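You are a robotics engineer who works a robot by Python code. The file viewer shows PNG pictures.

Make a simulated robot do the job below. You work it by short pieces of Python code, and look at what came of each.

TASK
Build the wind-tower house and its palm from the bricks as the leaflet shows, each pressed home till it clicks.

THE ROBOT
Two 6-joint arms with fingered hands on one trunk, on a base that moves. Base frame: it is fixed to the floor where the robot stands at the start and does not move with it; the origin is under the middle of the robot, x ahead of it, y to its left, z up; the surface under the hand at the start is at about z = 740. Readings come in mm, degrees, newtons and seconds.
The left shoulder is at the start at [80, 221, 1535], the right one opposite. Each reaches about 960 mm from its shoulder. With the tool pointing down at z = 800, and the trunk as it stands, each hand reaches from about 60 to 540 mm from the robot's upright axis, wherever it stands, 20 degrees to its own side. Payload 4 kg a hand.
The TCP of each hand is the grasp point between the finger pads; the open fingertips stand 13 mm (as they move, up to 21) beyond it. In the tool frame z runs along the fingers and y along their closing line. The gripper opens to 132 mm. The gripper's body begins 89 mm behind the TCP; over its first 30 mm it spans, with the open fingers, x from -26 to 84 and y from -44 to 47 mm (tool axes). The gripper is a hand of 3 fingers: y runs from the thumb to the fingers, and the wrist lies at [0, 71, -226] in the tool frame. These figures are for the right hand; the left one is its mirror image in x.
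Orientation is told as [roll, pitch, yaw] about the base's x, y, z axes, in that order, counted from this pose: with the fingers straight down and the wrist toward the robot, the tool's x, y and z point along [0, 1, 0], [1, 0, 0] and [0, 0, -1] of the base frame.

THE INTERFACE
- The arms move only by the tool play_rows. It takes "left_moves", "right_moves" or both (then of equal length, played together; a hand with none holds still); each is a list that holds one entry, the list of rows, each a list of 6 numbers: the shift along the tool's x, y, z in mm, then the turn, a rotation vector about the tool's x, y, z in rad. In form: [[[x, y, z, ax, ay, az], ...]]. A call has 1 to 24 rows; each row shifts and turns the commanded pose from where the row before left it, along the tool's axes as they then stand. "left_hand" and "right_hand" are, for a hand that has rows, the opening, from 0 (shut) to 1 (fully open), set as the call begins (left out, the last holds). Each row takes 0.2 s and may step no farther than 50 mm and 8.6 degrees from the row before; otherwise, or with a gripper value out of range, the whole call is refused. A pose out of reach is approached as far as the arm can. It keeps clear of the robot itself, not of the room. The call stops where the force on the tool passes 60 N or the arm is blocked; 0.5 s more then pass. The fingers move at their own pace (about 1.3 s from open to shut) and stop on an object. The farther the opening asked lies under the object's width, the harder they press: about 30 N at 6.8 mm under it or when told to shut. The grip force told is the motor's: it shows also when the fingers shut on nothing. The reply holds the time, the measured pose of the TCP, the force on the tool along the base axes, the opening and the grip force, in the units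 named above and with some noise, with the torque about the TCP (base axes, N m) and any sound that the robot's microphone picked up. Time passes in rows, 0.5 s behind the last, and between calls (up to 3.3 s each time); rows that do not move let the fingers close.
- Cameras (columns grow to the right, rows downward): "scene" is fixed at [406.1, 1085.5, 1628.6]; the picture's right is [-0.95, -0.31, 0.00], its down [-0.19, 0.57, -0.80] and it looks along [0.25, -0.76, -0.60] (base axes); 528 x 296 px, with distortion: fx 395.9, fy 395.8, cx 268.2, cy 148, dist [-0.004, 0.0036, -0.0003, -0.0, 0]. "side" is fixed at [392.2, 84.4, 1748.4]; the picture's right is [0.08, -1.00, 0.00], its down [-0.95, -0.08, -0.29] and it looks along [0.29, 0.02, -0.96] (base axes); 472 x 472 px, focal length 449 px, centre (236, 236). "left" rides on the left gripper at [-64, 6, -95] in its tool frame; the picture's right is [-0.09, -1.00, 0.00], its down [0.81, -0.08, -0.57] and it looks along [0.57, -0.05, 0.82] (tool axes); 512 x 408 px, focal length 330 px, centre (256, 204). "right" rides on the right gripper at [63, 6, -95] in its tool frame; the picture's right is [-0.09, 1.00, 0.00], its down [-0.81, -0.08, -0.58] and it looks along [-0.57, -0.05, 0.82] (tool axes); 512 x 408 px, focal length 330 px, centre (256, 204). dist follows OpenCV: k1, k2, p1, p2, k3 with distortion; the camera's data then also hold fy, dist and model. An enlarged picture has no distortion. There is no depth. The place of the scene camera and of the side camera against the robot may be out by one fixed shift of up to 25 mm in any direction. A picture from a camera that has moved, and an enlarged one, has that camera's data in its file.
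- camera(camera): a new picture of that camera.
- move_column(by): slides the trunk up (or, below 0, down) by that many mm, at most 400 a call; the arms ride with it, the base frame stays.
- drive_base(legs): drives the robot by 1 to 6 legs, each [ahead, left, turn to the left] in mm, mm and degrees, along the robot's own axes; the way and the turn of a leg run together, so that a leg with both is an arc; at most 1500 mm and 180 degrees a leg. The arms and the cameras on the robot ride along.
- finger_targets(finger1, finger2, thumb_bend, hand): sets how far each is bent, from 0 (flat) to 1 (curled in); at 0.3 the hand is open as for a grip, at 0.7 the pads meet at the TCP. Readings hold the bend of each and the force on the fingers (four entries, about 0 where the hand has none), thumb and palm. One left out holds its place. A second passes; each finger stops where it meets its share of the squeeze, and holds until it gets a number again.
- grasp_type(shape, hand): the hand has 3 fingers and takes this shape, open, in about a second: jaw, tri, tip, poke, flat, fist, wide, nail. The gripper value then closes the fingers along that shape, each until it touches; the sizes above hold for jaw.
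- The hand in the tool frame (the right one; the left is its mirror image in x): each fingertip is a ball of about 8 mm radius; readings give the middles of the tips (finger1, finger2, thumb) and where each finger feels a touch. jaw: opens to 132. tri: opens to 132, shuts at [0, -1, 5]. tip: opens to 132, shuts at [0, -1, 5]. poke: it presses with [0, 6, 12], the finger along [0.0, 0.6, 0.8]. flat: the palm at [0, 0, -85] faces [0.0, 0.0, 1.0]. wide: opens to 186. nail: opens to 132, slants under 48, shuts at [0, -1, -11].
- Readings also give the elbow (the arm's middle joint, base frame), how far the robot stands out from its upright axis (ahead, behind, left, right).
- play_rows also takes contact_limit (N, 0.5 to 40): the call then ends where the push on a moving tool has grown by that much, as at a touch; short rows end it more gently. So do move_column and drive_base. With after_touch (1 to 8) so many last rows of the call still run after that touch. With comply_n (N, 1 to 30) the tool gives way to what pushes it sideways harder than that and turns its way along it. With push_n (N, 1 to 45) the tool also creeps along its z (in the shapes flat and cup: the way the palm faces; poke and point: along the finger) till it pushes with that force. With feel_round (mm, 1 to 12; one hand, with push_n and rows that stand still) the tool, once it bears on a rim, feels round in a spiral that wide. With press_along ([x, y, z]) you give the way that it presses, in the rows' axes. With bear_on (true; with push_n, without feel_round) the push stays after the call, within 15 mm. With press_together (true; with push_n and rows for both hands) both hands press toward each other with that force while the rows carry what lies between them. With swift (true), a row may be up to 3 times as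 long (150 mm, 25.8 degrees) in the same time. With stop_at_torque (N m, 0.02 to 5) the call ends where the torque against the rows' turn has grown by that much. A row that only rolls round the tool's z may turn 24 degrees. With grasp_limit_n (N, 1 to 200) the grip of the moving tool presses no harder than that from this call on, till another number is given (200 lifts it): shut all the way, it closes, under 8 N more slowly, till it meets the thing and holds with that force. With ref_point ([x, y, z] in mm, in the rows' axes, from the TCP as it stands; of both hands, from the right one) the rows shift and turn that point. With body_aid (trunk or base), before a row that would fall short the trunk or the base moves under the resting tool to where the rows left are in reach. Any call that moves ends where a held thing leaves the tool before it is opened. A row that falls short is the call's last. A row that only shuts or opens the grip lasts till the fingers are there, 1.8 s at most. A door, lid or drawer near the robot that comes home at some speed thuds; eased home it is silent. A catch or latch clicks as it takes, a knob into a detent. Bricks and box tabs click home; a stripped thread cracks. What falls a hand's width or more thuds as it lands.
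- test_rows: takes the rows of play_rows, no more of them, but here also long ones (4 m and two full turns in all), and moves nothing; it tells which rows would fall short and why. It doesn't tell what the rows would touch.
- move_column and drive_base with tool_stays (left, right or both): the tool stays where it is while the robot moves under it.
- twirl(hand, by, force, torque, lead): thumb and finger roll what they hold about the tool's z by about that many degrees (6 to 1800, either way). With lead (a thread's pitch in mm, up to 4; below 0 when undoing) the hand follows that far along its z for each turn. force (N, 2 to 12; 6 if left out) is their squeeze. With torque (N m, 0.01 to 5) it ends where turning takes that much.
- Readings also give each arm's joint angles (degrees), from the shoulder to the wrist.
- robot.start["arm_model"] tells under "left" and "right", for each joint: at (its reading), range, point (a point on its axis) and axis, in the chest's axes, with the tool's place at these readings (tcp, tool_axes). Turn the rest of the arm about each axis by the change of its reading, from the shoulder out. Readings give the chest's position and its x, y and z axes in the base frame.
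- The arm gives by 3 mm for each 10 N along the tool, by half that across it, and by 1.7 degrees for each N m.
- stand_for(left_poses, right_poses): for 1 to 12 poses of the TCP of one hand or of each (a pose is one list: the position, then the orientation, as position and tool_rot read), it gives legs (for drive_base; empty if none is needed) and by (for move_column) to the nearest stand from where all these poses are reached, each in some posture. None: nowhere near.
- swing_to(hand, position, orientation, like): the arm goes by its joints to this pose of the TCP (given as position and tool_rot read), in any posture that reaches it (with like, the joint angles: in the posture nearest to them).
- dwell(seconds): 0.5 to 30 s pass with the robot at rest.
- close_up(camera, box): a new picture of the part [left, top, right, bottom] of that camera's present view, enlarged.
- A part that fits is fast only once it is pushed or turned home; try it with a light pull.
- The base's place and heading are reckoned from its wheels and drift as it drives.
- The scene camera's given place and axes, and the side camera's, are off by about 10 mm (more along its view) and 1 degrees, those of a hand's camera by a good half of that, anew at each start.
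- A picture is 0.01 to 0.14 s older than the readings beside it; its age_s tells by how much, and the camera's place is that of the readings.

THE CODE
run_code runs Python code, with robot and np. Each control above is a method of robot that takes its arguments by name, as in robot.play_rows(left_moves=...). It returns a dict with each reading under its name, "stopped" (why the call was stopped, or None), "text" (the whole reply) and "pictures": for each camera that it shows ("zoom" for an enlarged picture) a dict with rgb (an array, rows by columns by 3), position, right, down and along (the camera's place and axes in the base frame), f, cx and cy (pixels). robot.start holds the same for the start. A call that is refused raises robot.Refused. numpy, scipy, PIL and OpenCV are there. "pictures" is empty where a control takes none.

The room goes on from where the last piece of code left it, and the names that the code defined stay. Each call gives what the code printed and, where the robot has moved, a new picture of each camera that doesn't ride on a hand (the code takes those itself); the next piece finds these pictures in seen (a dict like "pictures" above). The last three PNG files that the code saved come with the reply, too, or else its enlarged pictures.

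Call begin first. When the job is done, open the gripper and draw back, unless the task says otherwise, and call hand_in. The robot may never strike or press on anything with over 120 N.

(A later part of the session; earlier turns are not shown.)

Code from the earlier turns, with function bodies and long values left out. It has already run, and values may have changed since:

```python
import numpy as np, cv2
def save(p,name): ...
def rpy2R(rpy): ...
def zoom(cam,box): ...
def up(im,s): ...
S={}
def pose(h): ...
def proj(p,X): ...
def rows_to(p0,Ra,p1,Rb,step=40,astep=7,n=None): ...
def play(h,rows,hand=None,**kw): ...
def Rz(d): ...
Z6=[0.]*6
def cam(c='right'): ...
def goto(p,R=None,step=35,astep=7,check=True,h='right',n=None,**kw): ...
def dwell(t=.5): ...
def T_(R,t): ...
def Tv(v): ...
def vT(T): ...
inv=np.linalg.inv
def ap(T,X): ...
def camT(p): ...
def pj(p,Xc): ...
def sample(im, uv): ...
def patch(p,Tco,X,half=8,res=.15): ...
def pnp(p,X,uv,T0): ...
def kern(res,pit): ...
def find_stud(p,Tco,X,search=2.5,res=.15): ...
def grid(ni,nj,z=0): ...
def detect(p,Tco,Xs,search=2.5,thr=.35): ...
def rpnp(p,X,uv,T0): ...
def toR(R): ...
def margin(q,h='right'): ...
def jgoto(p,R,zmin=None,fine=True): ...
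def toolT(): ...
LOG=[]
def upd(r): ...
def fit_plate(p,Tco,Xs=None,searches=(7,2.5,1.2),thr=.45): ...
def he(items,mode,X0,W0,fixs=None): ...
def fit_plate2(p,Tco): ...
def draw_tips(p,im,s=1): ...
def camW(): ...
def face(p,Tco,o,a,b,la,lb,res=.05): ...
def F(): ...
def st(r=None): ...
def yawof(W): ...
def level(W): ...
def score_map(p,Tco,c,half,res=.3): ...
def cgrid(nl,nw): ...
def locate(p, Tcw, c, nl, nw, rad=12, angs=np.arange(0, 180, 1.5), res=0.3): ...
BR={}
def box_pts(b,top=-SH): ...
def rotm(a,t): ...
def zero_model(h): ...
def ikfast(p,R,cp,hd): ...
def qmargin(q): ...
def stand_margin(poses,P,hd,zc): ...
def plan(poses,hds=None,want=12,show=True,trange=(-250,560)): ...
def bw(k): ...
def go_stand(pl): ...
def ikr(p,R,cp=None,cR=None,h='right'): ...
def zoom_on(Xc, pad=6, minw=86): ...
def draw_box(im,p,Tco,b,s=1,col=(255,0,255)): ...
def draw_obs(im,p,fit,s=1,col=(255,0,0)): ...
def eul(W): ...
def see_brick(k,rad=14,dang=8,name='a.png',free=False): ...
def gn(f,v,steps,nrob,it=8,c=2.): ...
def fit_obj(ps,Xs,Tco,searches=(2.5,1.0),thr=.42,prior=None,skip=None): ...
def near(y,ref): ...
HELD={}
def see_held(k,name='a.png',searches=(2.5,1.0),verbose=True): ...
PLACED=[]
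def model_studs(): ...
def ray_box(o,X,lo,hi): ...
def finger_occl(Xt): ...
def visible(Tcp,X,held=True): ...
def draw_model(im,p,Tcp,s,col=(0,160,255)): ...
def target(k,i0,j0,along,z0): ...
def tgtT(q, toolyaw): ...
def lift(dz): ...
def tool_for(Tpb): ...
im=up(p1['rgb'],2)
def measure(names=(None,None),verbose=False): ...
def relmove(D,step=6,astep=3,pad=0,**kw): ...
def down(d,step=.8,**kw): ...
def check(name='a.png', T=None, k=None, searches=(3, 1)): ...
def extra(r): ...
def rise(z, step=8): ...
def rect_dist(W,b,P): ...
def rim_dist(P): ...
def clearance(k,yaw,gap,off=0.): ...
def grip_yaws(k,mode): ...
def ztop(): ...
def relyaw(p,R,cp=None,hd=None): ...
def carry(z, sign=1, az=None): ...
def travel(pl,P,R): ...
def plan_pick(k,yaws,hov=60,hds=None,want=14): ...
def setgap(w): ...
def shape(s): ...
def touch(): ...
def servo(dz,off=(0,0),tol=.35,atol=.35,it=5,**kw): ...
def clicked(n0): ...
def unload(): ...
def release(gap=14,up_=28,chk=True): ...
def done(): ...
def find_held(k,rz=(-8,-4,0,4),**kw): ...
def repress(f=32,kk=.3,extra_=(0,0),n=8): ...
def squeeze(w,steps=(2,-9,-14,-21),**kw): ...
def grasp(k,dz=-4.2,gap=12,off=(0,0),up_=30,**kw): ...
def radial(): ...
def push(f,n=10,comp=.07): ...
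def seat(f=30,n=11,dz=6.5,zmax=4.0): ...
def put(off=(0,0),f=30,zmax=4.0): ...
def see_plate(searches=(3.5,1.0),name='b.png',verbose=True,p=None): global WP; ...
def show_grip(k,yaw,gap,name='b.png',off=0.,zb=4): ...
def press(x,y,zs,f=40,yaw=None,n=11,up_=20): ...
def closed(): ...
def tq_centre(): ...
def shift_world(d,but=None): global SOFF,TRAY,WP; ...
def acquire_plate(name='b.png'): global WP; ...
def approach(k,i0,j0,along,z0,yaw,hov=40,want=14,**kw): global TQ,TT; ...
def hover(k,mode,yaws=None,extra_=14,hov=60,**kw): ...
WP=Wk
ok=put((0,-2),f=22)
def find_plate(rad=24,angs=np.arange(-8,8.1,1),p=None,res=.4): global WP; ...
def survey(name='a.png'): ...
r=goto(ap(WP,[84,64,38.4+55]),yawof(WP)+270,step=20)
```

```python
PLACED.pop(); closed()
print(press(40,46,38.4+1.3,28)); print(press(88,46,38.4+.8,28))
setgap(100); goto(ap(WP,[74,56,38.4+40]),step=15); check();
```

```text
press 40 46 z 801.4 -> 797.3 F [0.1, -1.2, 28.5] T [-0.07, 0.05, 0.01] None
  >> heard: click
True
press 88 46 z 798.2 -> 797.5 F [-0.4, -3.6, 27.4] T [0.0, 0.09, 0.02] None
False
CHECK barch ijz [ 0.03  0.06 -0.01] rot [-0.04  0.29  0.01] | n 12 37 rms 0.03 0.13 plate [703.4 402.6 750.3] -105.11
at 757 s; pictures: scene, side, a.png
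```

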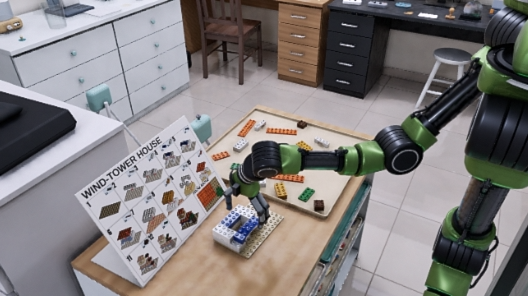

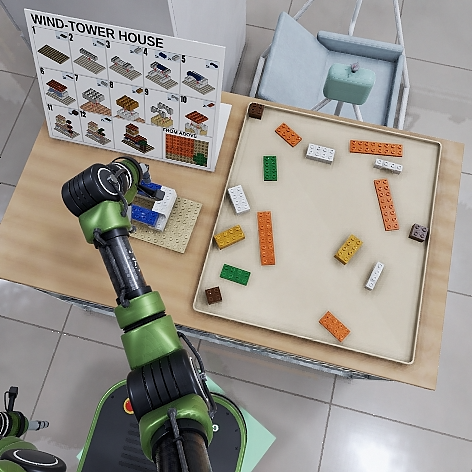

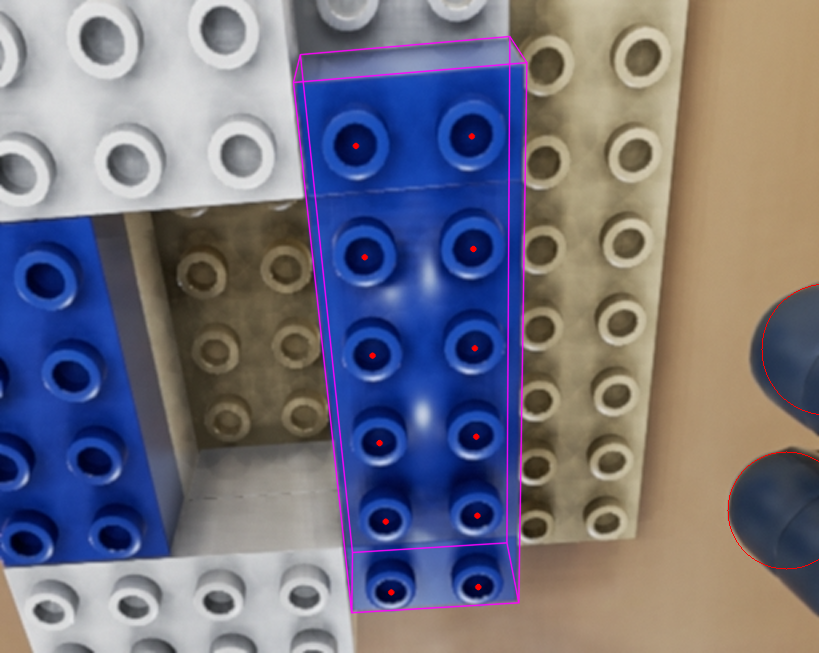

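```python
done(); closed()
for x,y in((28,48),(16,96),(64,112),(112,96)): print(press(x,y,38.4,40))
r=goto(ap(WP,[84,64,38.4+55]),yawof(WP)+270,step=20); setgap(131); see_plate(name=None); survey()
```

```text
placed ['w8', 'w4', 'w6', 'w5', 'blue', 'w3', 'barch']
press 28 48 z 799.2 -> 797.4 F [-0.8, -3.0, 38.2] T [-0.07, 0.24, -0.11] None
False
press 16 96 z 797.8 -> 797.7 F [0.6, -0.9, 5.6] T [-0.03, 0.03, 0.01] None
False
press 64 112 z 797.8 -> 795.7 F [-5.7, -3.7, 39.9] T [-0.05, 0.24, -0.04] None
False
press 112 96 z 801.3 -> 798.6 F [-7.3, -3.4, 38.8] T [-0.1, -0.13, -0.08] None
False
plate [701.7 402.7 750.1] [   0.01   -0.14 -104.98] n 57 / 58 rms 0.109 sd [0.01 0.01 0.02 0.01 0.01 0.01]
base n 19 rms 0.110 [0.01 0.01 0.04 0.03 0.03 0.01] | all n 57 rms 0.139
  w6      ijz [-0.02  0.02 -0.13] rot [-0.01  0.   -0.04] n 2 sd z 0.31
  w5      ijz [-0.11 -0.03  0.15] rot [ 0.1  -0.05 -0.03] n 8 sd z 0.08
  blue    ijz [-0.03 -0.09  0.12] rot [ 0.15 -0.   -0.  ] n 8 sd z 0.11
  w3      ijz [-0.14  0.02  0.01] rot [ 0.04 -0.1  -0.03] n 8 sd z 0.08
  barch   ijz [-0.05  0.    0.06] rot [0.02 0.18 0.01] n 12 sd z 0.09
at 801 s; pictures: scene, side, a.png
```

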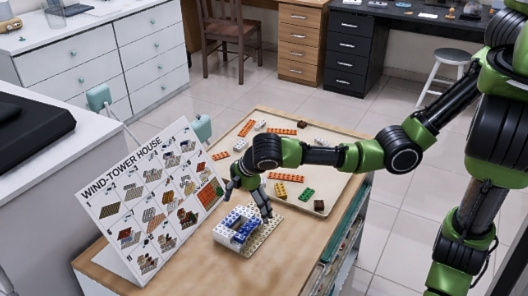

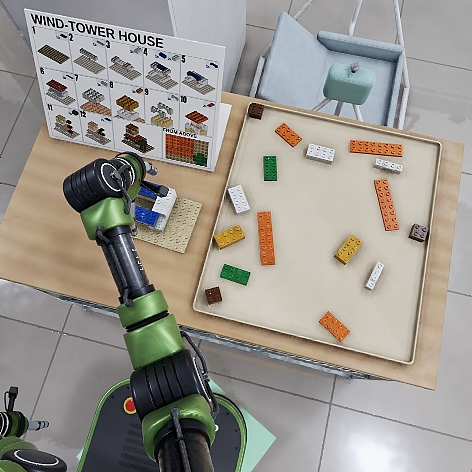

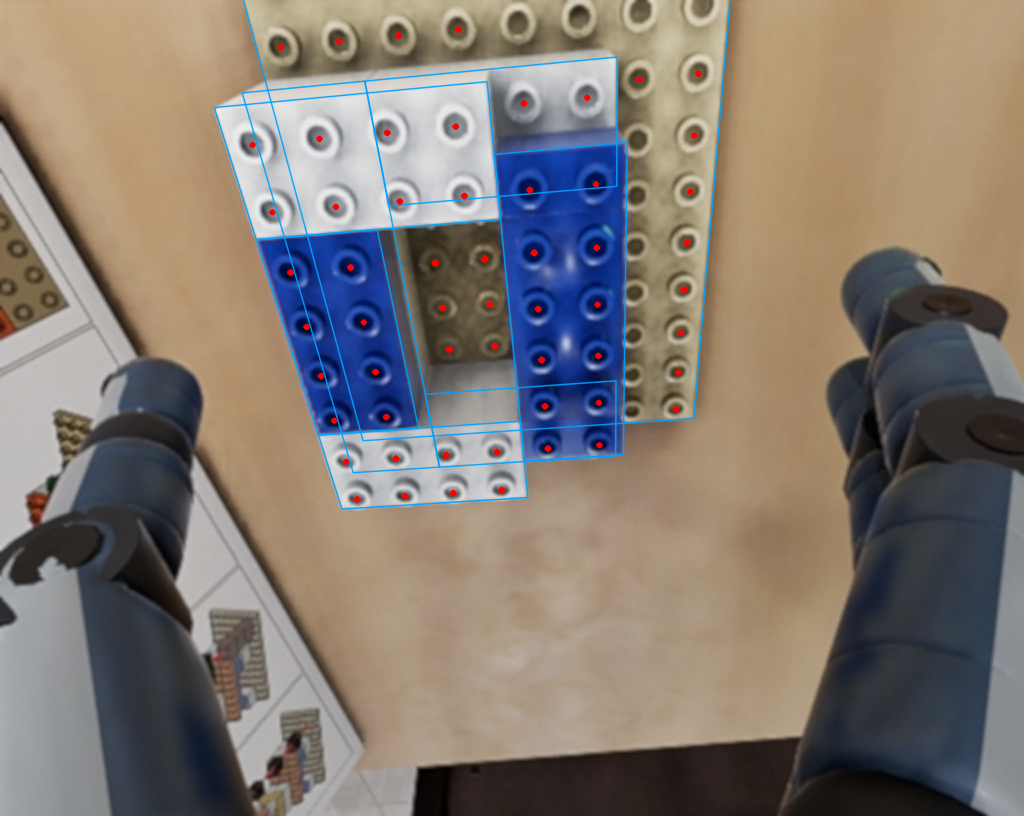

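```python
y=hover('or8C','ends',yaws=[7.5,187.5],extra_=10)
p=show_grip('or8C',y,136)
```

```text
yaw 8 margin -3.7 n 120 t 670 hd -10.7 zc 1330
 yaw 188 margin 14.4 n 59 t 470 hd -10.7 zc 1330
pos [696.6, 28.1, 814.5] [0.1, 0.3, -172.5] F [-0.9, 0.2, -0.6] T [0.0, 0.02, 0.0] w 140.0 gf 0.0 
or8C seen [699.5  29.5 754.5] [-0.02  0.05  6.94] n 16 rms 0.028 score 0.72
drift [ 3.5  1.2 -0.4] SOFF [  0.7 -10.1   0. ]
at 833 s; pictures: scene, side, a.png, b.png
```

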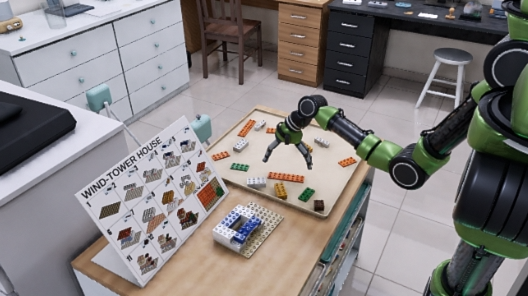

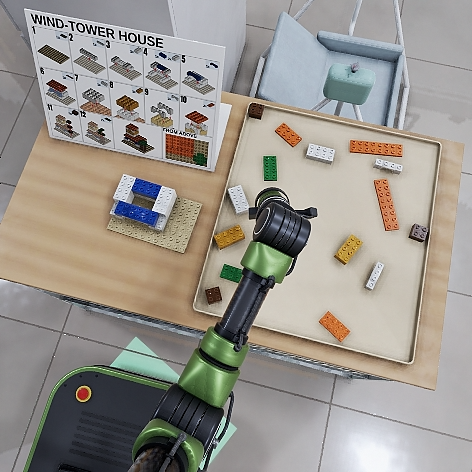

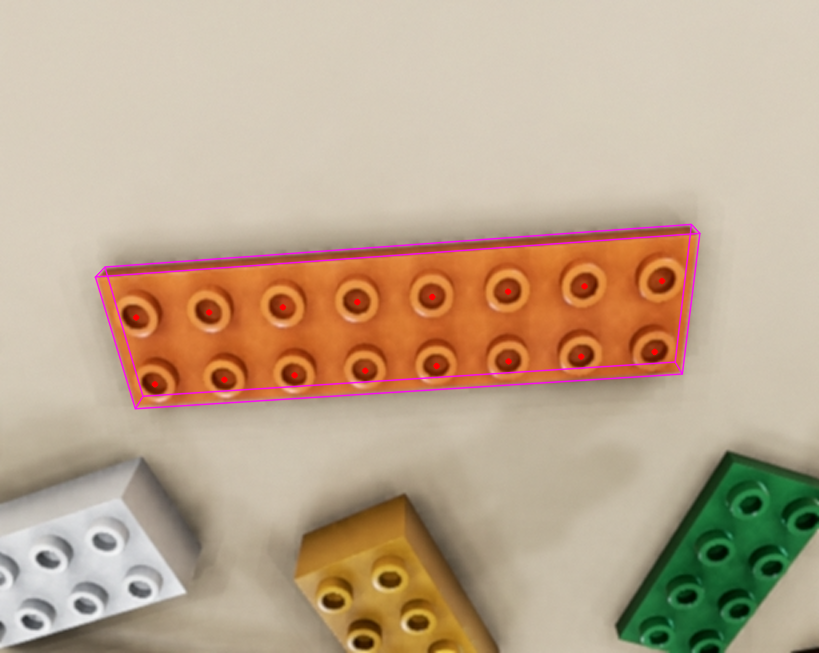

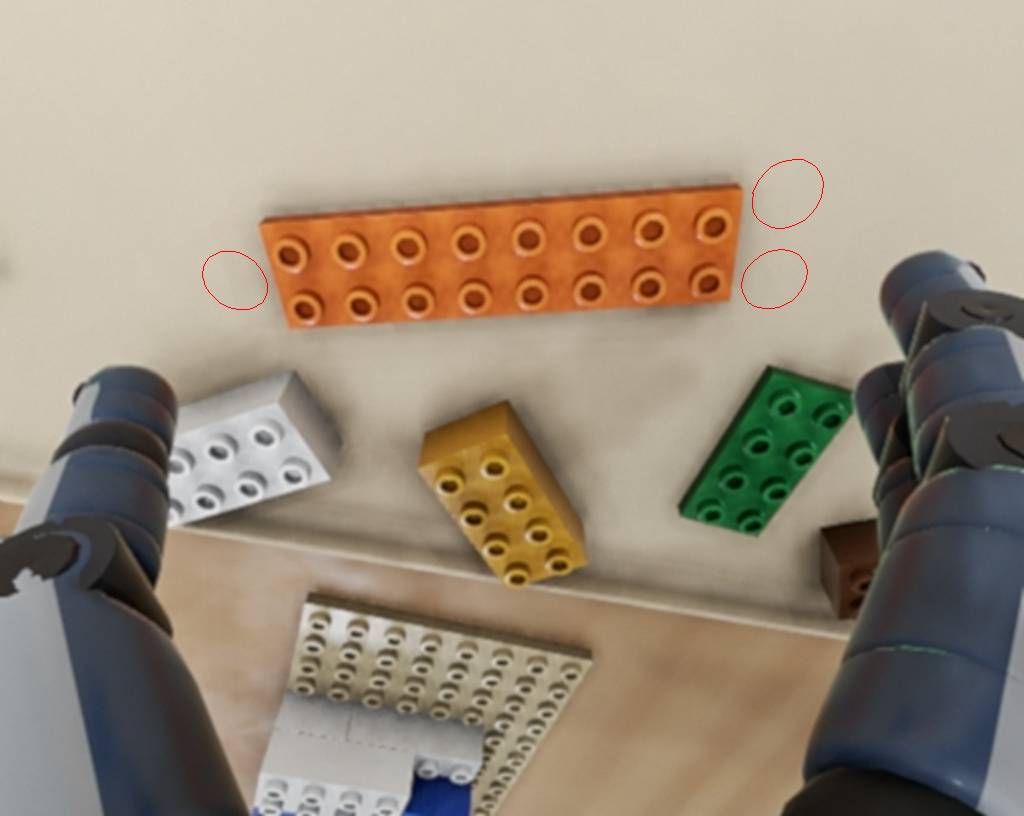

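```python
def land(k,gap,zoff=2.,off=(0,0),f=2.5):
    b=BR[k]; w=HELD['w']; mode=HELD['mode']; HELD['k']=None
    def tp():
        W=bw(k); y=near(yawof(W)+(90 if mode=='across' else 0),HELD['yaw']); R=rpy2R([0,0,y]); return W[:3,3]+R@[off[0],off[1],0],R
    setgap(gap); P,R=tp(); r=goto(P+[0,0,zoff+24],R,step=15,check=False)
    for i in range(4):
        see_brick(k,rad=4,dang=2,name=None); P,R=tp(); e=pose('right')[0]-P
        if i and np.hypot(*e[:2])<.8: break
        r=goto(P+[0,0,zoff+8],R,step=5,check=False,contact_limit=4)
        if r['stopped']: st(); raise Exception('touched on the way down')
    r=down(13,step=1.2,contact_limit=f); st(r)
    see_brick(k,rad=4,dang=2,name=None); HELD['Ttb']=inv(toolT())@bw(k); print('landed',HELD['Ttb'][:3,3].round(1),S['right_fingertips'],S['right_finger forces'])
land('or8C',135)
for w in (130,126.5,123):
    r=play('right',[Z6]*3,hand=w/186,push_n=2); print(w,'w',S['right_grip_width'],'gf',S['right_gripper_force'],'F',S['right_wrist_force'],S['right_position'],S['right_fingertips'],S['right_finger forces'],touch())
find_held('or8C',rz=(-2,0,2));
```

```text
or8C seen [700.1  30.2 755.3] [ 0.05 -0.04  6.95] n 16 rms 0.037 score 0.71
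or8C seen [699.9  29.9 755.1] [-0.02 -0.13  6.8 ] n 16 rms 0.046 score 0.67
pos [700.6, 30.0, 756.3] [0.2, 0.2, -172.9] F [-1.4, 1.4, 9.9] T [0.05, -0.02, 0.05] w 134.3 gf 0.1 None
or8C seen [700.   30.2 754.6] [-0.03 -0.17  6.97] n 16 rms 0.051 score 0.63
landed [-0.3  0.6  1.7] [[12.6, 76.1, 3.7], [-11.7, 75.8, 4.5], [-0.1, -75.3, 2.9]] [0.0, 0.0, 0.0, 0.0, 0.1, 0.0]
130 w 129.5 gf 0.1 F [-0.5, -0.1, -0.6] [699.8, 29.6, 759.9] [[12.1, 73.5, 5.2], [-12.2, 72.2, 4.7], [0.4, -73.4, 4.0]] [0.0, 0.0, 0.1, 0.1, 0.0, 0.0] None
126.5 w 128.6 gf 0.0 F [0.1, 0.5, 1.3] [698.9, 29.7, 758.8] [[12.3, 71.1, 5.8], [-12.5, 71.7, 5.3], [0.0, -72.9, 4.4]] [0.0, 0.0, 0.0, 0.0, 0.1, 0.0] None
123 w 119.8 gf 1.7 F [0.1, -0.1, 0.8] [698.2, 30.0, 758.2] [[12.2, 67.0, 6.3], [-12.0, 66.8, 6.6], [0.1, -68.1, 5.4]] [0.2, 0.1, 0.1, 0.1, 0.6, 0.0] [None, None, [-0.2, -63.9, 8.3]]
or8C held: in tool [-0.25  0.12  4.51] world [698.   30.2 753.7] [ 0.15 -0.    6.91] n 16 rms 0.048 sd [0.01 0.01 0.02 0.08 0.04 0.02]
at 843 s; pictures: scene, side, a.png
```

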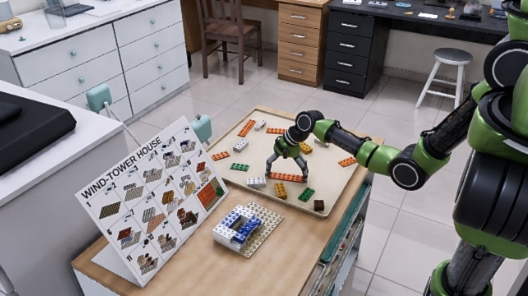

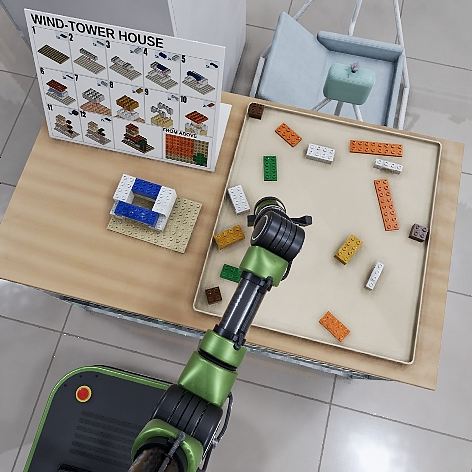

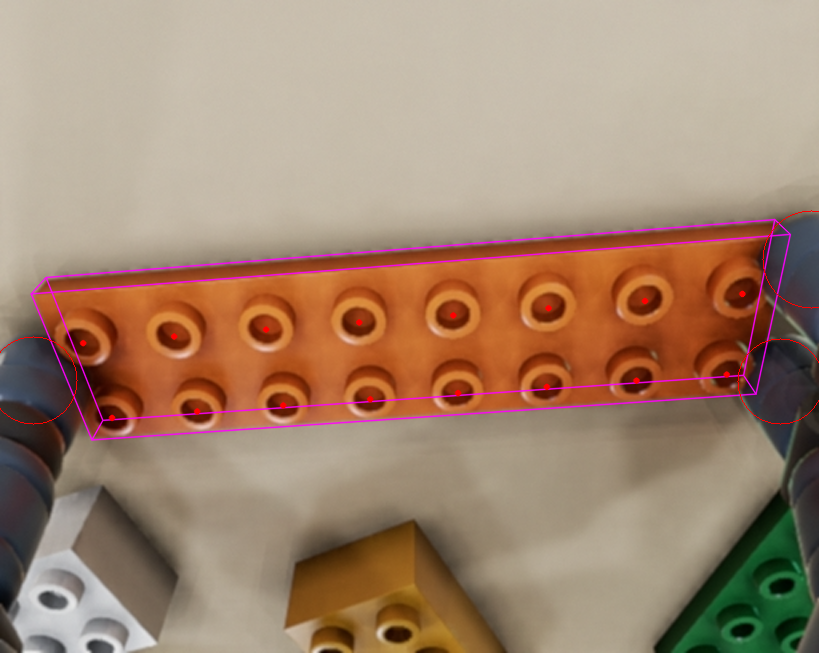

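```python
for w in (118,114.5):
    r=play('right',[Z6]*3,hand=w/186); print(w,'w',S['right_grip_width'],'gf',S['right_gripper_force'],'F',S['right_wrist_force'],S['right_position'],S['right_fingertips'],S['right_finger forces'],touch())
    see_held('or8C',searches=(4,1))
```

```text
118 w 113.6 gf 0.9 F [-0.1, -0.6, 1.7] [699.4, 30.0, 758.9] [[11.5, 65.7, 4.7], [-12.7, 64.9, 4.8], [-0.8, -66.8, 4.1]] [0.9, 0.8, 0.0, 0.0, 1.3, 0.0] [[11.5, 62.3, 8.8], [-11.1, 63.5, 8.4], [0.2, -63.8, 8.2]]
or8C held: in tool [-0.15  0.12  4.99] world [699.2  30.1 753.9] [0.07 0.08 6.94] n 14 rms 0.043 sd [0.01 0.02 0.03 0.08 0.04 0.03]
114.5 w 113.6 gf 3.7 F [-0.3, 0.3, 2.9] [698.9, 29.1, 760.9] [[11.3, 65.2, 5.9], [-12.7, 64.9, 4.8], [0.5, -64.5, 4.2]] [1.2, 1.5, 0.0, 0.0, 2.5, 0.0] [[11.3, 62.0, 8.6], [-10.3, 62.1, 6.6], [0.2, -62.8, 9.2]]
or8C held: in tool [-0.15  0.41  5.47] world [698.4  29.2 755.4] [0.21 0.01 6.94] n 14 rms 0.031 sd [0.01 0.02 0.03 0.08 0.05 0.03]
at 845 s; pictures: scene, side, a.png
```

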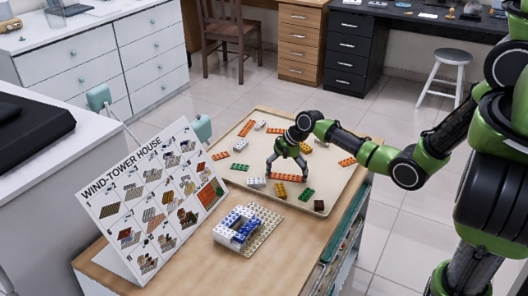

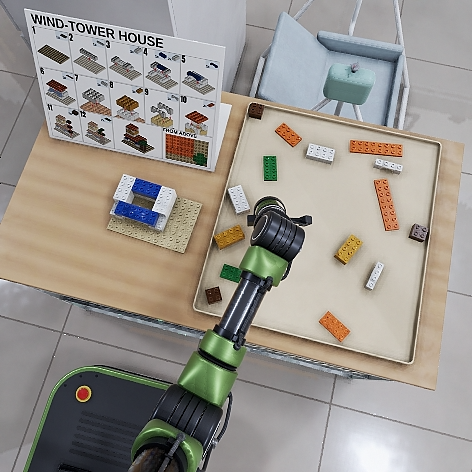

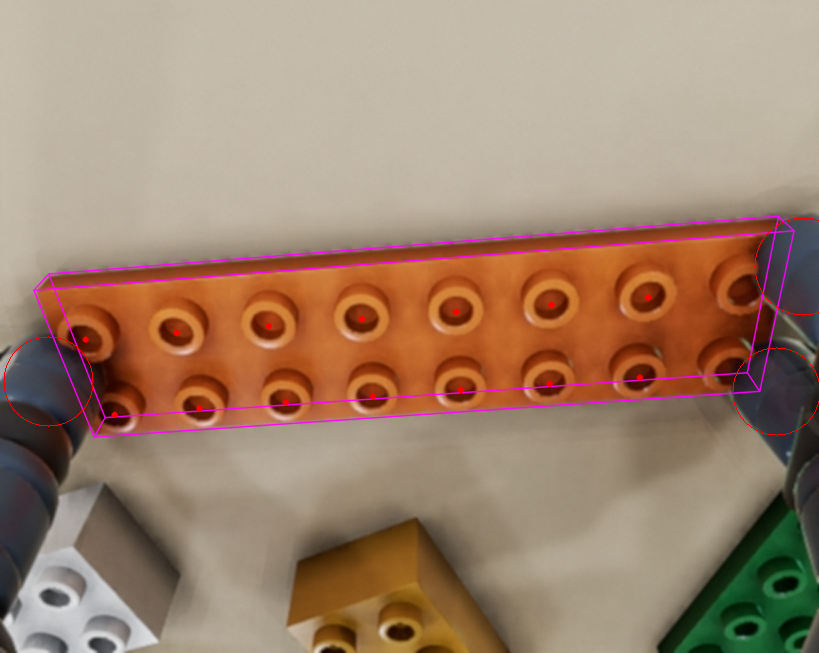

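```python
setgap(140); HELD['k']=None; down(-40,step=8); see_brick('or8C',rad=5,dang=3,name=None)
y=hover('or8C','across',yaws=[97])
shape('nail'); setgap(42); print(S['right_fingertips'])
```

```text
or8C seen [699.4  29.  755.5] [-0.01  0.12  6.98] n 16 rms 0.041 score 0.72
 yaw 97 margin 26.6 n 59 t 470 hd -10.4 zc 1329
pos [700.2, 29.3, 814.1] [-0.1, 0.1, 96.7] F [0.4, 0.3, -0.7] T [0.0, -0.03, 0.0] w 84.4 gf 0.2 
or8C seen [700.4  29.9 755.5] [-0.    0.07  6.98] n 14 rms 0.032 score 0.72
drift [0.9 0.9 0. ] SOFF [ 1.6 -9.2  0. ]
[[11.6, 29.4, -10.2], [-11.7, 29.7, -9.8], [0.1, -29.6, -10.2]]
at 880 s; pictures: scene, side, a.png
```

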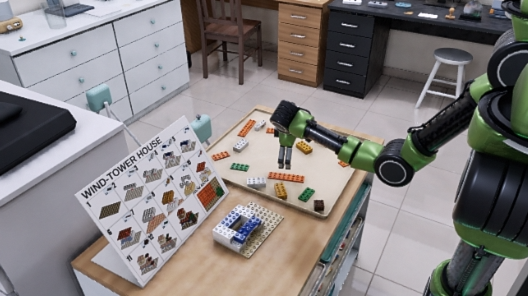

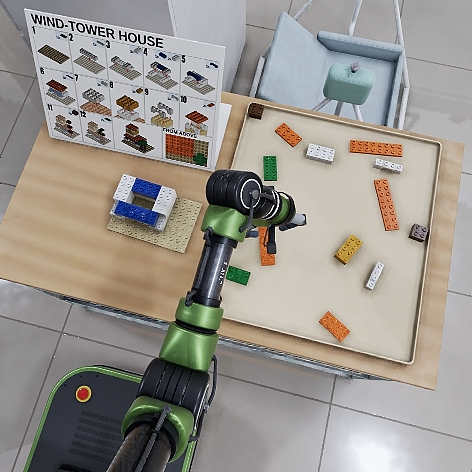

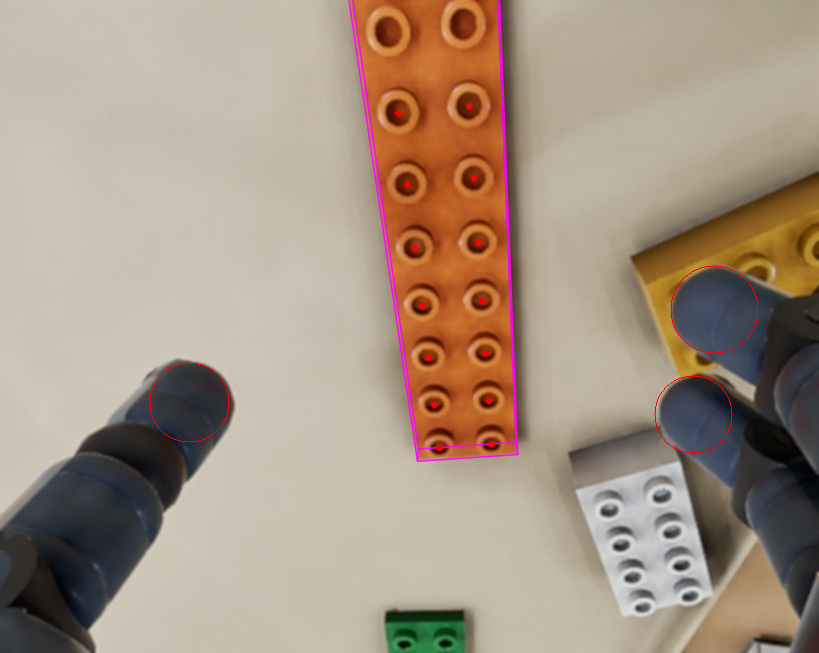

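```python
P=pose('right')[0]; r=jgoto([700,40,815],163)
def scene_zoom(P,w=88,name='b.png',s=2.4,dv=0):
    sc=seen['scene']; u=proj(sc,P)+SCOFF+[0,dv]; h=w*296/528; z=zoom('scene',[u[0]-w/2,u[1]-h/2,u[0]+w/2,u[1]+h/2])
    if name: save(up(z['rgb'],s),name)
    return z
SCOFF=np.array([4,4])
z1=scene_zoom(pose('right')[0],name=None,dv=-6); t1=S['right_fingertips']
save(up(z1['rgb'][40:280,130:400],4),'b.png')
p=zoom('right',[150,100,380,284]); im=up(p['rgb'],2); draw_tips(p,im,2); save(im,'c.png'); print(t1)
```

```text
Traceback (most recent call last):
  File "code94", line 1, in <module>
    P=pose('right')[0]; r=jgoto([700,40,815],163)
                          ~~~~~^^^^^^^^^^^^^^^^^^
  File "code21", line 17, in jgoto
    if e>1: raise Exception(f'no ik {e} {q}')
            ^^^^^^^^^^^^^^^^^^^^^^^^^^^^^^^^^
Exception: no ik 22.033923470265496 [ 10.40157563  17.66019956   0.          87.70809842   5.90321228 -65.52356015 172.        ]
at 880 s; pictures: none, as the robot has not moved
```

```python
r=jgoto([690,70,815],148)
def scene_zoom(P,w=88,name='b.png',s=2.4,dv=0):
    sc=seen['scene']; u=proj(sc,P)+SCOFF+[0,dv]; h=w*296/528; z=zoom('scene',[u[0]-w/2,u[1]-h/2,u[0]+w/2,u[1]+h/2])
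    if name: save(up(z['rgb'],s),name)
    return z
SCOFF=np.array([4,6])
z1=scene_zoom(pose('right')[0],name=None,dv=-6); t1=S['right_fingertips']
save(up(z1['rgb'][30:290,120:400],4),'b.png')
p=zoom('right',[150,100,380,284]); im=up(p['rgb'],2); draw_tips(p,im,2); save(im,'c.png'); print(t1)
```

```text
[[11.6, 29.4, -10.2], [-11.7, 29.7, -9.8], [0.1, -29.6, -10.2]]
at 885 s; pictures: scene, side, b.png, c.png
```

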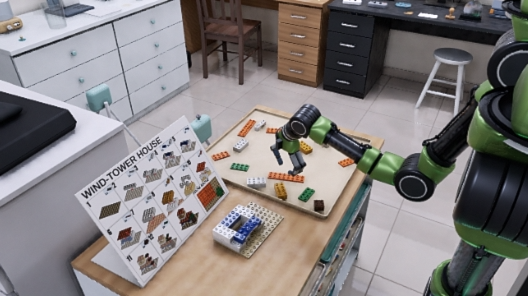

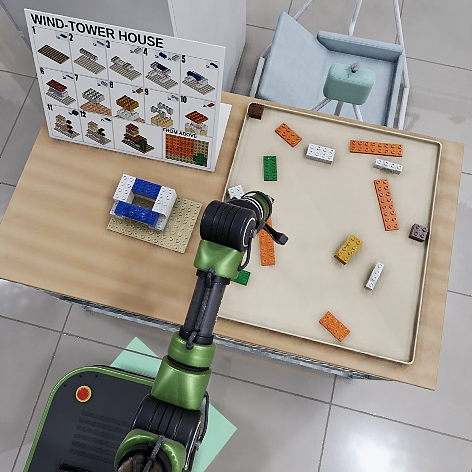

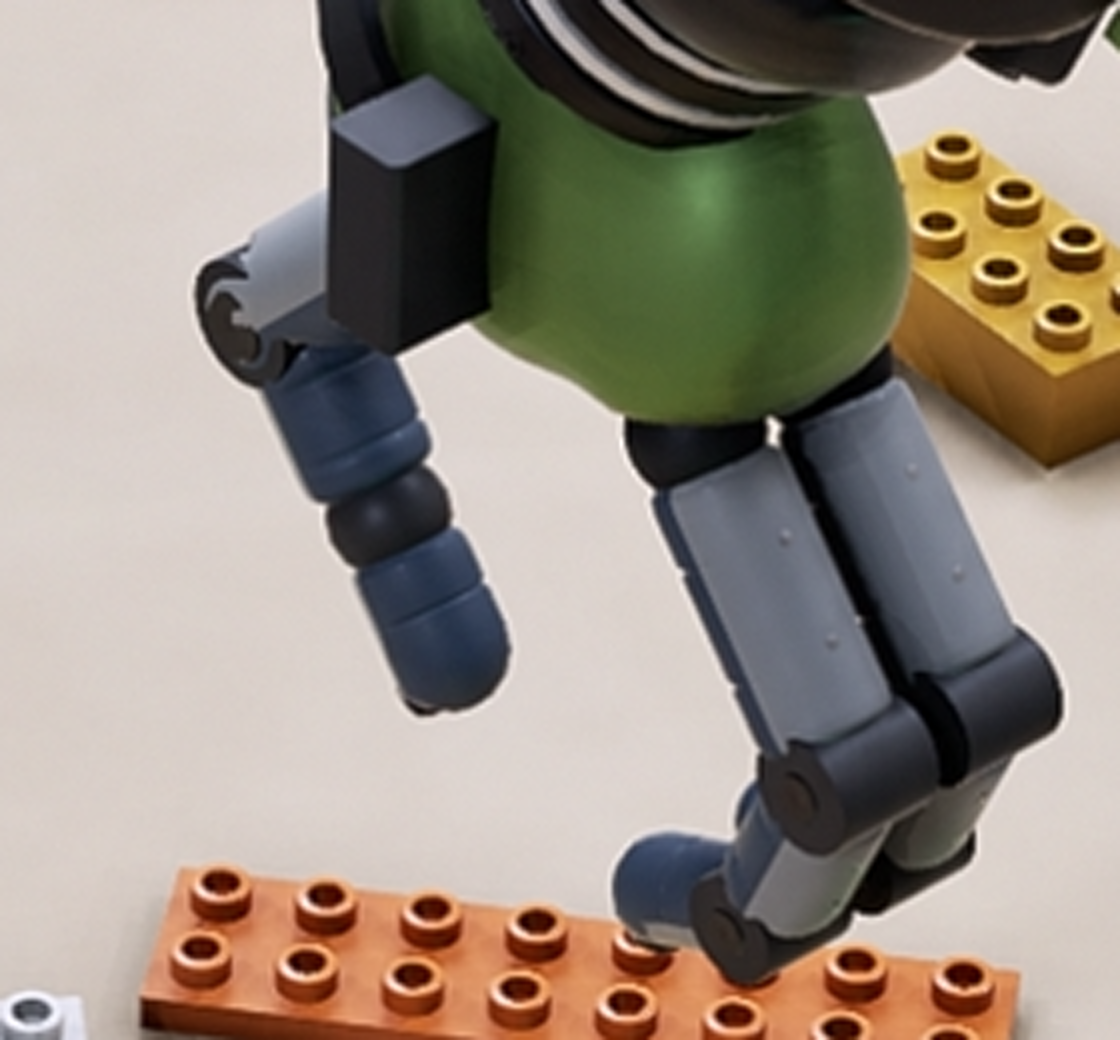

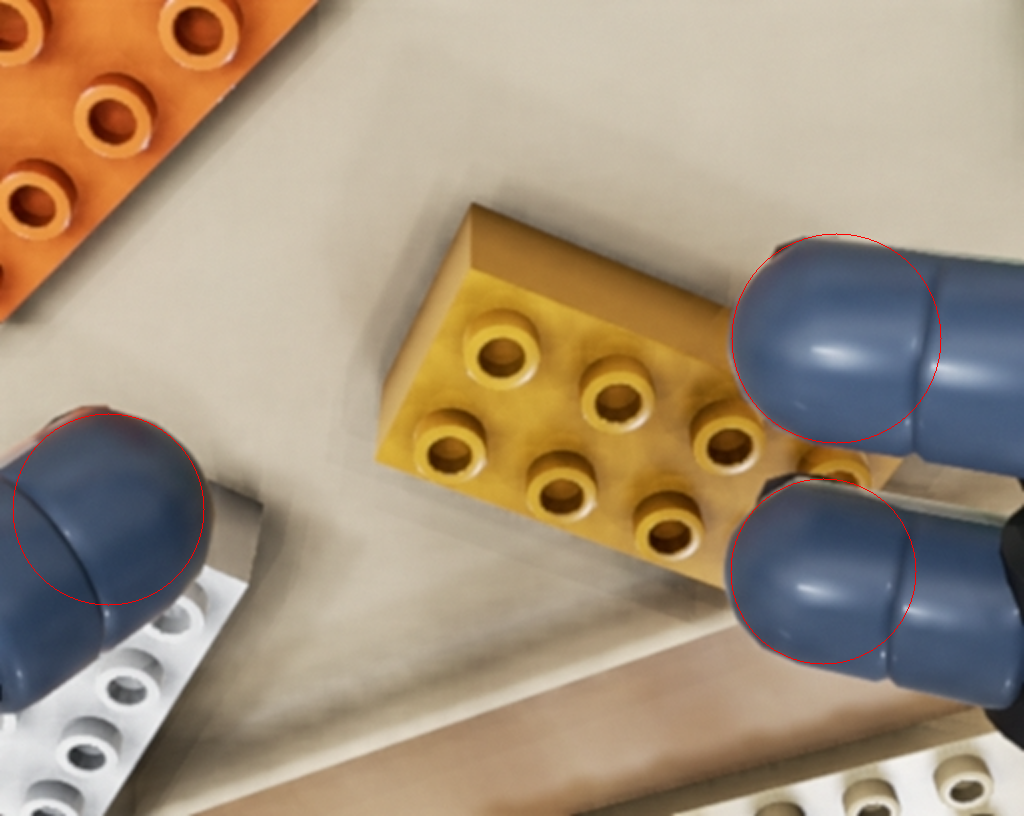

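```python
def drag(k,d,yaw=None,gap=3,f=3,turn=0.,off=(0,0)):
    shape('jaw'); setgap(gap); HELD['k']=None
    yaw=S['right_tool_rot'][2] if yaw is None else yaw
    W=bw(k); c=W[:3,3]+np.r_[off,0]
    r=goto(c+[0,0,22],yaw,step=15); r=down(16,step=1.2,contact_limit=2); st(r)
    R=pose('right')[1]; d=np.r_[d,0.]; n=max(3,int(np.linalg.norm(d)/4)+1,int(abs(turn)/3)+1)
    rows=rows_to(np.zeros(3),R,d,Rz(turn)@R,n=n)
    r=play('right',[Z6]*2+rows[:22],push_n=f); st(r)
    for i in range(22,len(rows),24): r=play('right',rows[i:i+24],push_n=f); st(r)
    rise(W[2,3]+50,step=8); setgap(85)
    W=W.copy(); W[:3,3]+=d; W[:3,:3]=Rz(turn)@W[:3,:3]; BR[k]['W']=W
    return see_brick(k,rad=12,dang=20)
r=jgoto(bw('or8C')[:3,3]+[0,0,55],97)
drag('or8C',[0,-38]);
```

```text
pos [701.7, 30.6, 770.7] [-0.1, 0.1, 96.8] F [-0.3, 0.9, 0.2] T [0.02, -0.03, 0.0] w 2.6 gf 0.1 stopped in row 9 (right hand): the force on the tool changed by as much as was asked; the commanded pose now lies on the row's line, as far along as the tool got
pos [701.6, -6.5, 766.7] [0.0, 0.0, 96.8] F [0.5, 0.3, 2.2] T [0.03, 0.04, -0.03] w 3.0 gf 0.1 None
or8C seen [699.8   3.2 755.6] [0.03 0.03 5.59] n 14 rms 0.045 score 0.70
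at 905 s; pictures: scene, side, a.png
```

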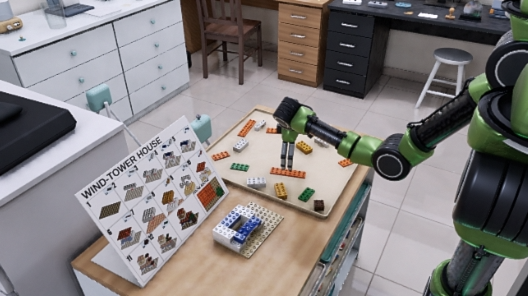

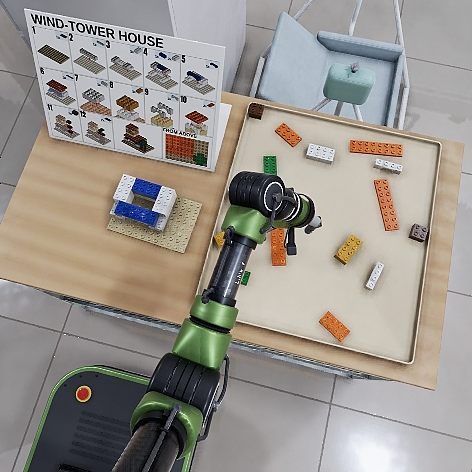

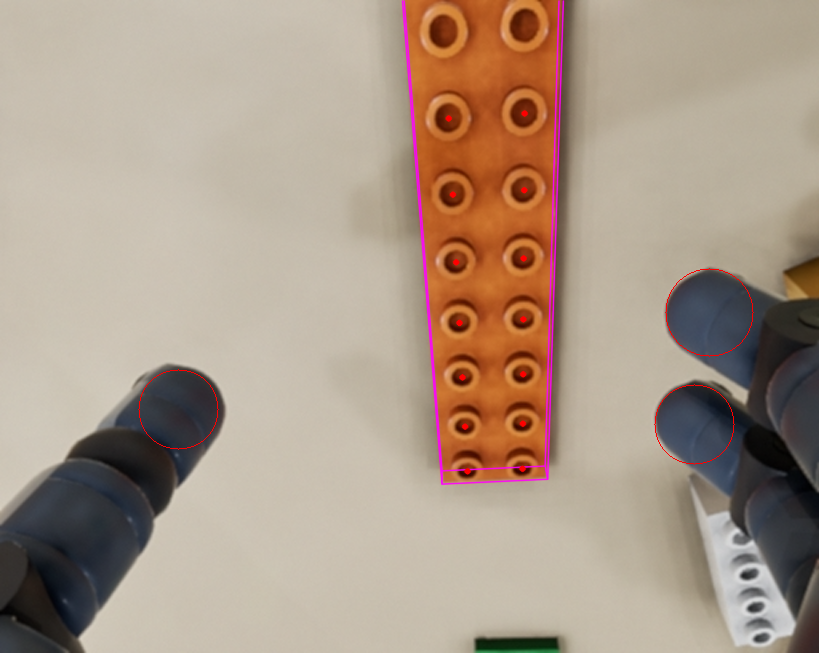

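```python
shape('nail'); HELD['yaw']=96
land('or8C',42,zoff=-9)
r=play('right',[Z6]*5,push_n=3); st(r); print(S['right_fingertips'])
r=play('right',[Z6]*10,hand=0.,push_n=3,grasp_limit_n=5); st(r); print(S['right_fingertips'],S['right_finger forces'],touch())
find_held('or8C',rz=(-3,-1,1),name='b.png')
r=down(-24,step=6); st(r); print(S['right_fingertips'],S['right_finger forces'],touch())
find_held('or8C',rz=(-2,0,2));
```

```text
or8C seen [700.9   3.3 753.7] [-0.01  0.02  5.49] n 16 rms 0.042 score 0.61
or8C seen [701.2   4.4 755.1] [-0.03  0.01  5.5 ] n 16 rms 0.051 score 0.62
pos [700.4, 4.1, 743.0] [0.0, -0.1, 95.8] F [-2.0, -0.7, 4.3] T [-0.06, -0.03, 0.03] w 41.8 gf 0.0 None
or8C seen [700.1   3.7 754.5] [ 0.06 -0.04  5.76] n 16 rms 0.054 score 0.68
landed [  0.3  -0.3 -11.5] [[12.1, 29.1, -11.2], [-12.3, 29.5, -11.3], [-0.1, -30.2, -12.6]] [0.1, 0.0, 0.0, 0.1, 0.7, 0.0]
pos [700.3, 5.4, 743.0] [0.1, -0.1, 95.8] F [0.7, -0.7, 2.4] T [-0.06, -0.01, -0.01] w 41.4 gf 0.1 None
[[12.1, 29.1, -11.2], [-12.3, 29.5, -11.3], [-0.1, -30.2, -12.6]]
pos [699.9, 5.2, 742.9] [0.1, -0.3, 95.7] F [-0.1, 0.5, 2.4] T [-0.05, 0.0, -0.01] w 20.9 gf 5.1 None
[[11.7, 19.2, -9.9], [-12.0, 18.4, -9.8], [0.3, -18.9, -11.8]] [3.1, 3.3, 0.0, 0.0, 6.7, 0.0] [[12.1, 14.3, -3.0], [-11.1, 13.5, -1.9], [-1.1, -16.9, -5.0]]
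or8C held: in tool [  0.    -1.5  -11.46] world [700.1   3.6 754.4] [0.17 0.02 5.55] n 16 rms 0.060 sd [0.01 0.01 0.03 0.08 0.03 0.01]
pos [700.3, 4.9, 765.1] [0.1, -0.5, 95.8] F [-0.4, -0.8, -0.3] T [-0.01, 0.02, -0.01] w 21.0 gf 5.1 None
[[11.7, 19.2, -9.9], [-12.0, 18.4, -9.8], [0.3, -18.9, -11.8]] [2.4, 2.4, 0.0, 0.0, 5.4, 0.0] [[12.3, 13.9, -2.6], [-12.1, 14.4, -2.7], [-0.8, -17.7, -2.6]]
or8C held: in tool [ -0.04  -1.99 -11.07] world [700.6   2.8 776.1] [1.99 0.03 5.79] n 16 rms 0.057 sd [0.01 0.01 0.03 0.08 0.03 0.01]
at 918 s; pictures: scene, side, b.png, a.png
```

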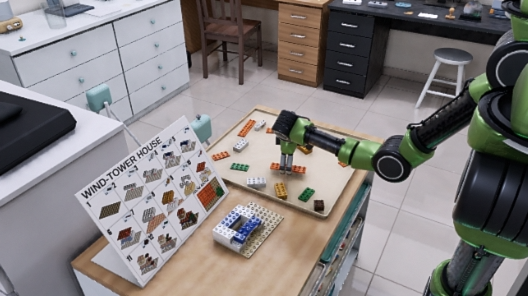

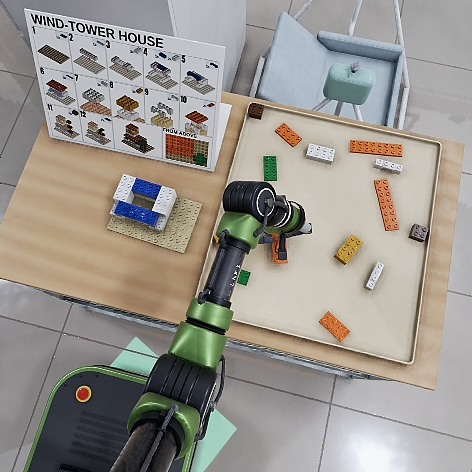

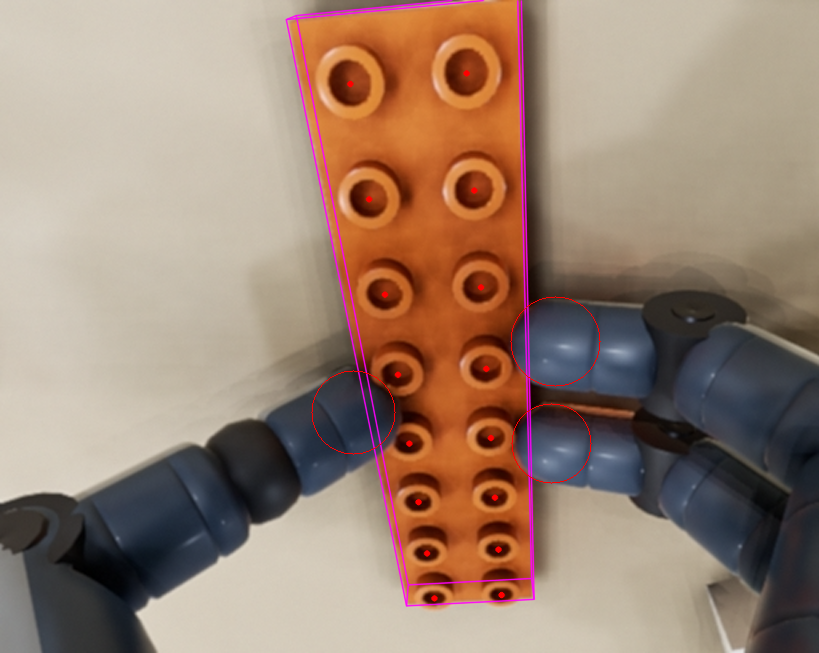

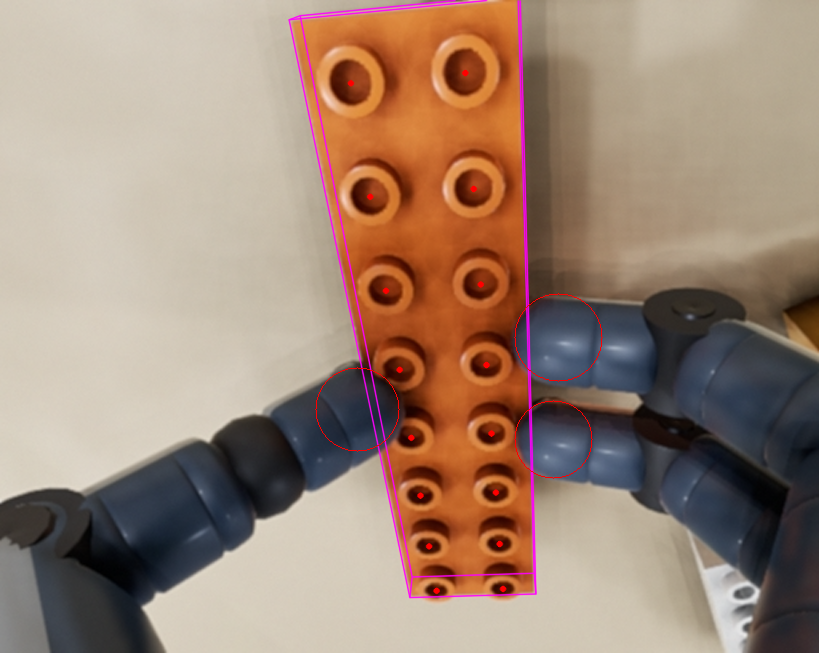

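```python
approach('or8C',0,6,'i',38.4,165,hov=35); print(S['right_joint angles'],S['right_finger forces'])
```

```text
plan margin 14.8 n 59 t 470 hd -10.4 zc 1380 | now n 59 t 470 zc 1329
pos [795.2, 312.8, 818.4] [0.3, 1.7, 165.1] F [-0.4, -1.3, -0.1] T [0.02, 0.03, 0.0] w 20.7 gf 5.0 None
or8C held: in tool [ -0.08  -2.12 -11.04] world [797.  312.5 829.5] [ 0.09  0.15 75.16] n 16 rms 0.046 sd [0.01 0.01 0.03 0.08 0.03 0.01]
plate index [(17.0, 0, 0, 19, 20), (10.5, 1, 0, 17, 20), (6.5, -1, 0, 15, 19)]
plate [701.5 401.4 749. ] [  -0.13   -0.13 -104.85] n 19 / 20 rms 0.077 sd [0.01 0.02 0.03 0.01 0.01 0.01]
plate shift [-4.4 -3.3 -1.1]
[-22.4, 29.1, 0.0, 62.9, -21.6, -55.4, -146.9] [2.4, 2.4, 0.0, 0.1, 5.2, 0.1]
at 925 s; pictures: scene, side, b.png
```

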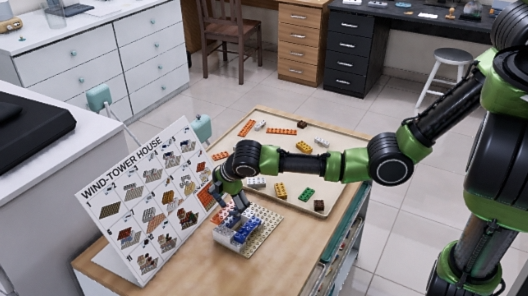

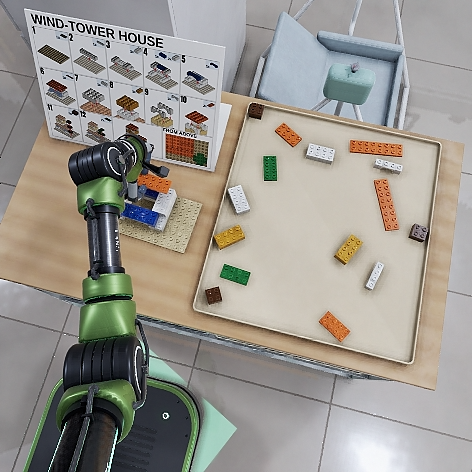

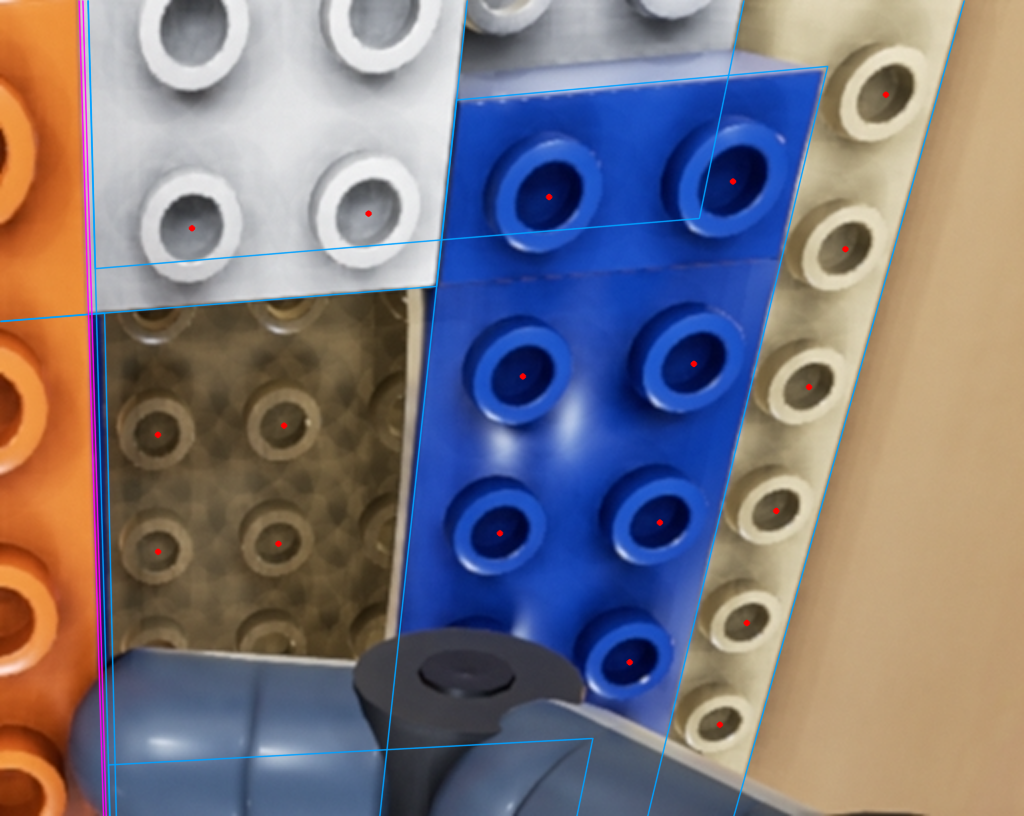

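```python
servo(14,tol=1,it=2); servo(6.5,tol=.4,atol=.28,it=7)
r=down(6,step=.7,contact_limit=2.5); st(r); measure(('a.png','b.png'));
```

```text
err ijz [-2.36  2.84 35.77] rot [ 0.05 -0.02  0.01] | n 16 19 rms 0.05 0.07 inhand [ -0.1  -2.1 -11. ]
err ijz [-0.41 -1.07 13.99] rot [-0.07 -0.05 -0.03] | n 16 11 rms 0.05 0.10 inhand [ -0.1  -2.1 -11. ]
err ijz [ 0.75  0.56 13.89] rot [-0.01 -0.03 -0.02] | n 16 11 rms 0.05 0.11 inhand [ -0.1  -2.1 -11. ]
err ijz [ 0.74  0.57 13.88] rot [-0.03 -0.06 -0.01] | n 16 11 rms 0.05 0.10 inhand [ -0.1  -2.1 -11. ]
err ijz [-0.26  0.01  6.21] rot [-0.21 -0.12 -0.02] | n 16 10 rms 0.06 0.18 inhand [ -0.1  -2.1 -11. ]
pos [792.7, 312.6, 787.7] [0.3, 1.7, 165.1] F [-0.2, 0.6, 0.0] T [-0.03, -0.03, 0.04] w 20.9 gf 4.6 stopped in row 8 (right hand): the force on the tool changed by as much as was asked; the commanded pose now lies on the row's line, as far along as the tool got
err ijz [0.02 0.05 3.73] rot [-0.21  0.1  -0.07] | n 16 11 rms 0.05 0.21 inhand [ -0.   -2.2 -11.1]
at 930 s; pictures: scene, side, a.png, b.png
```

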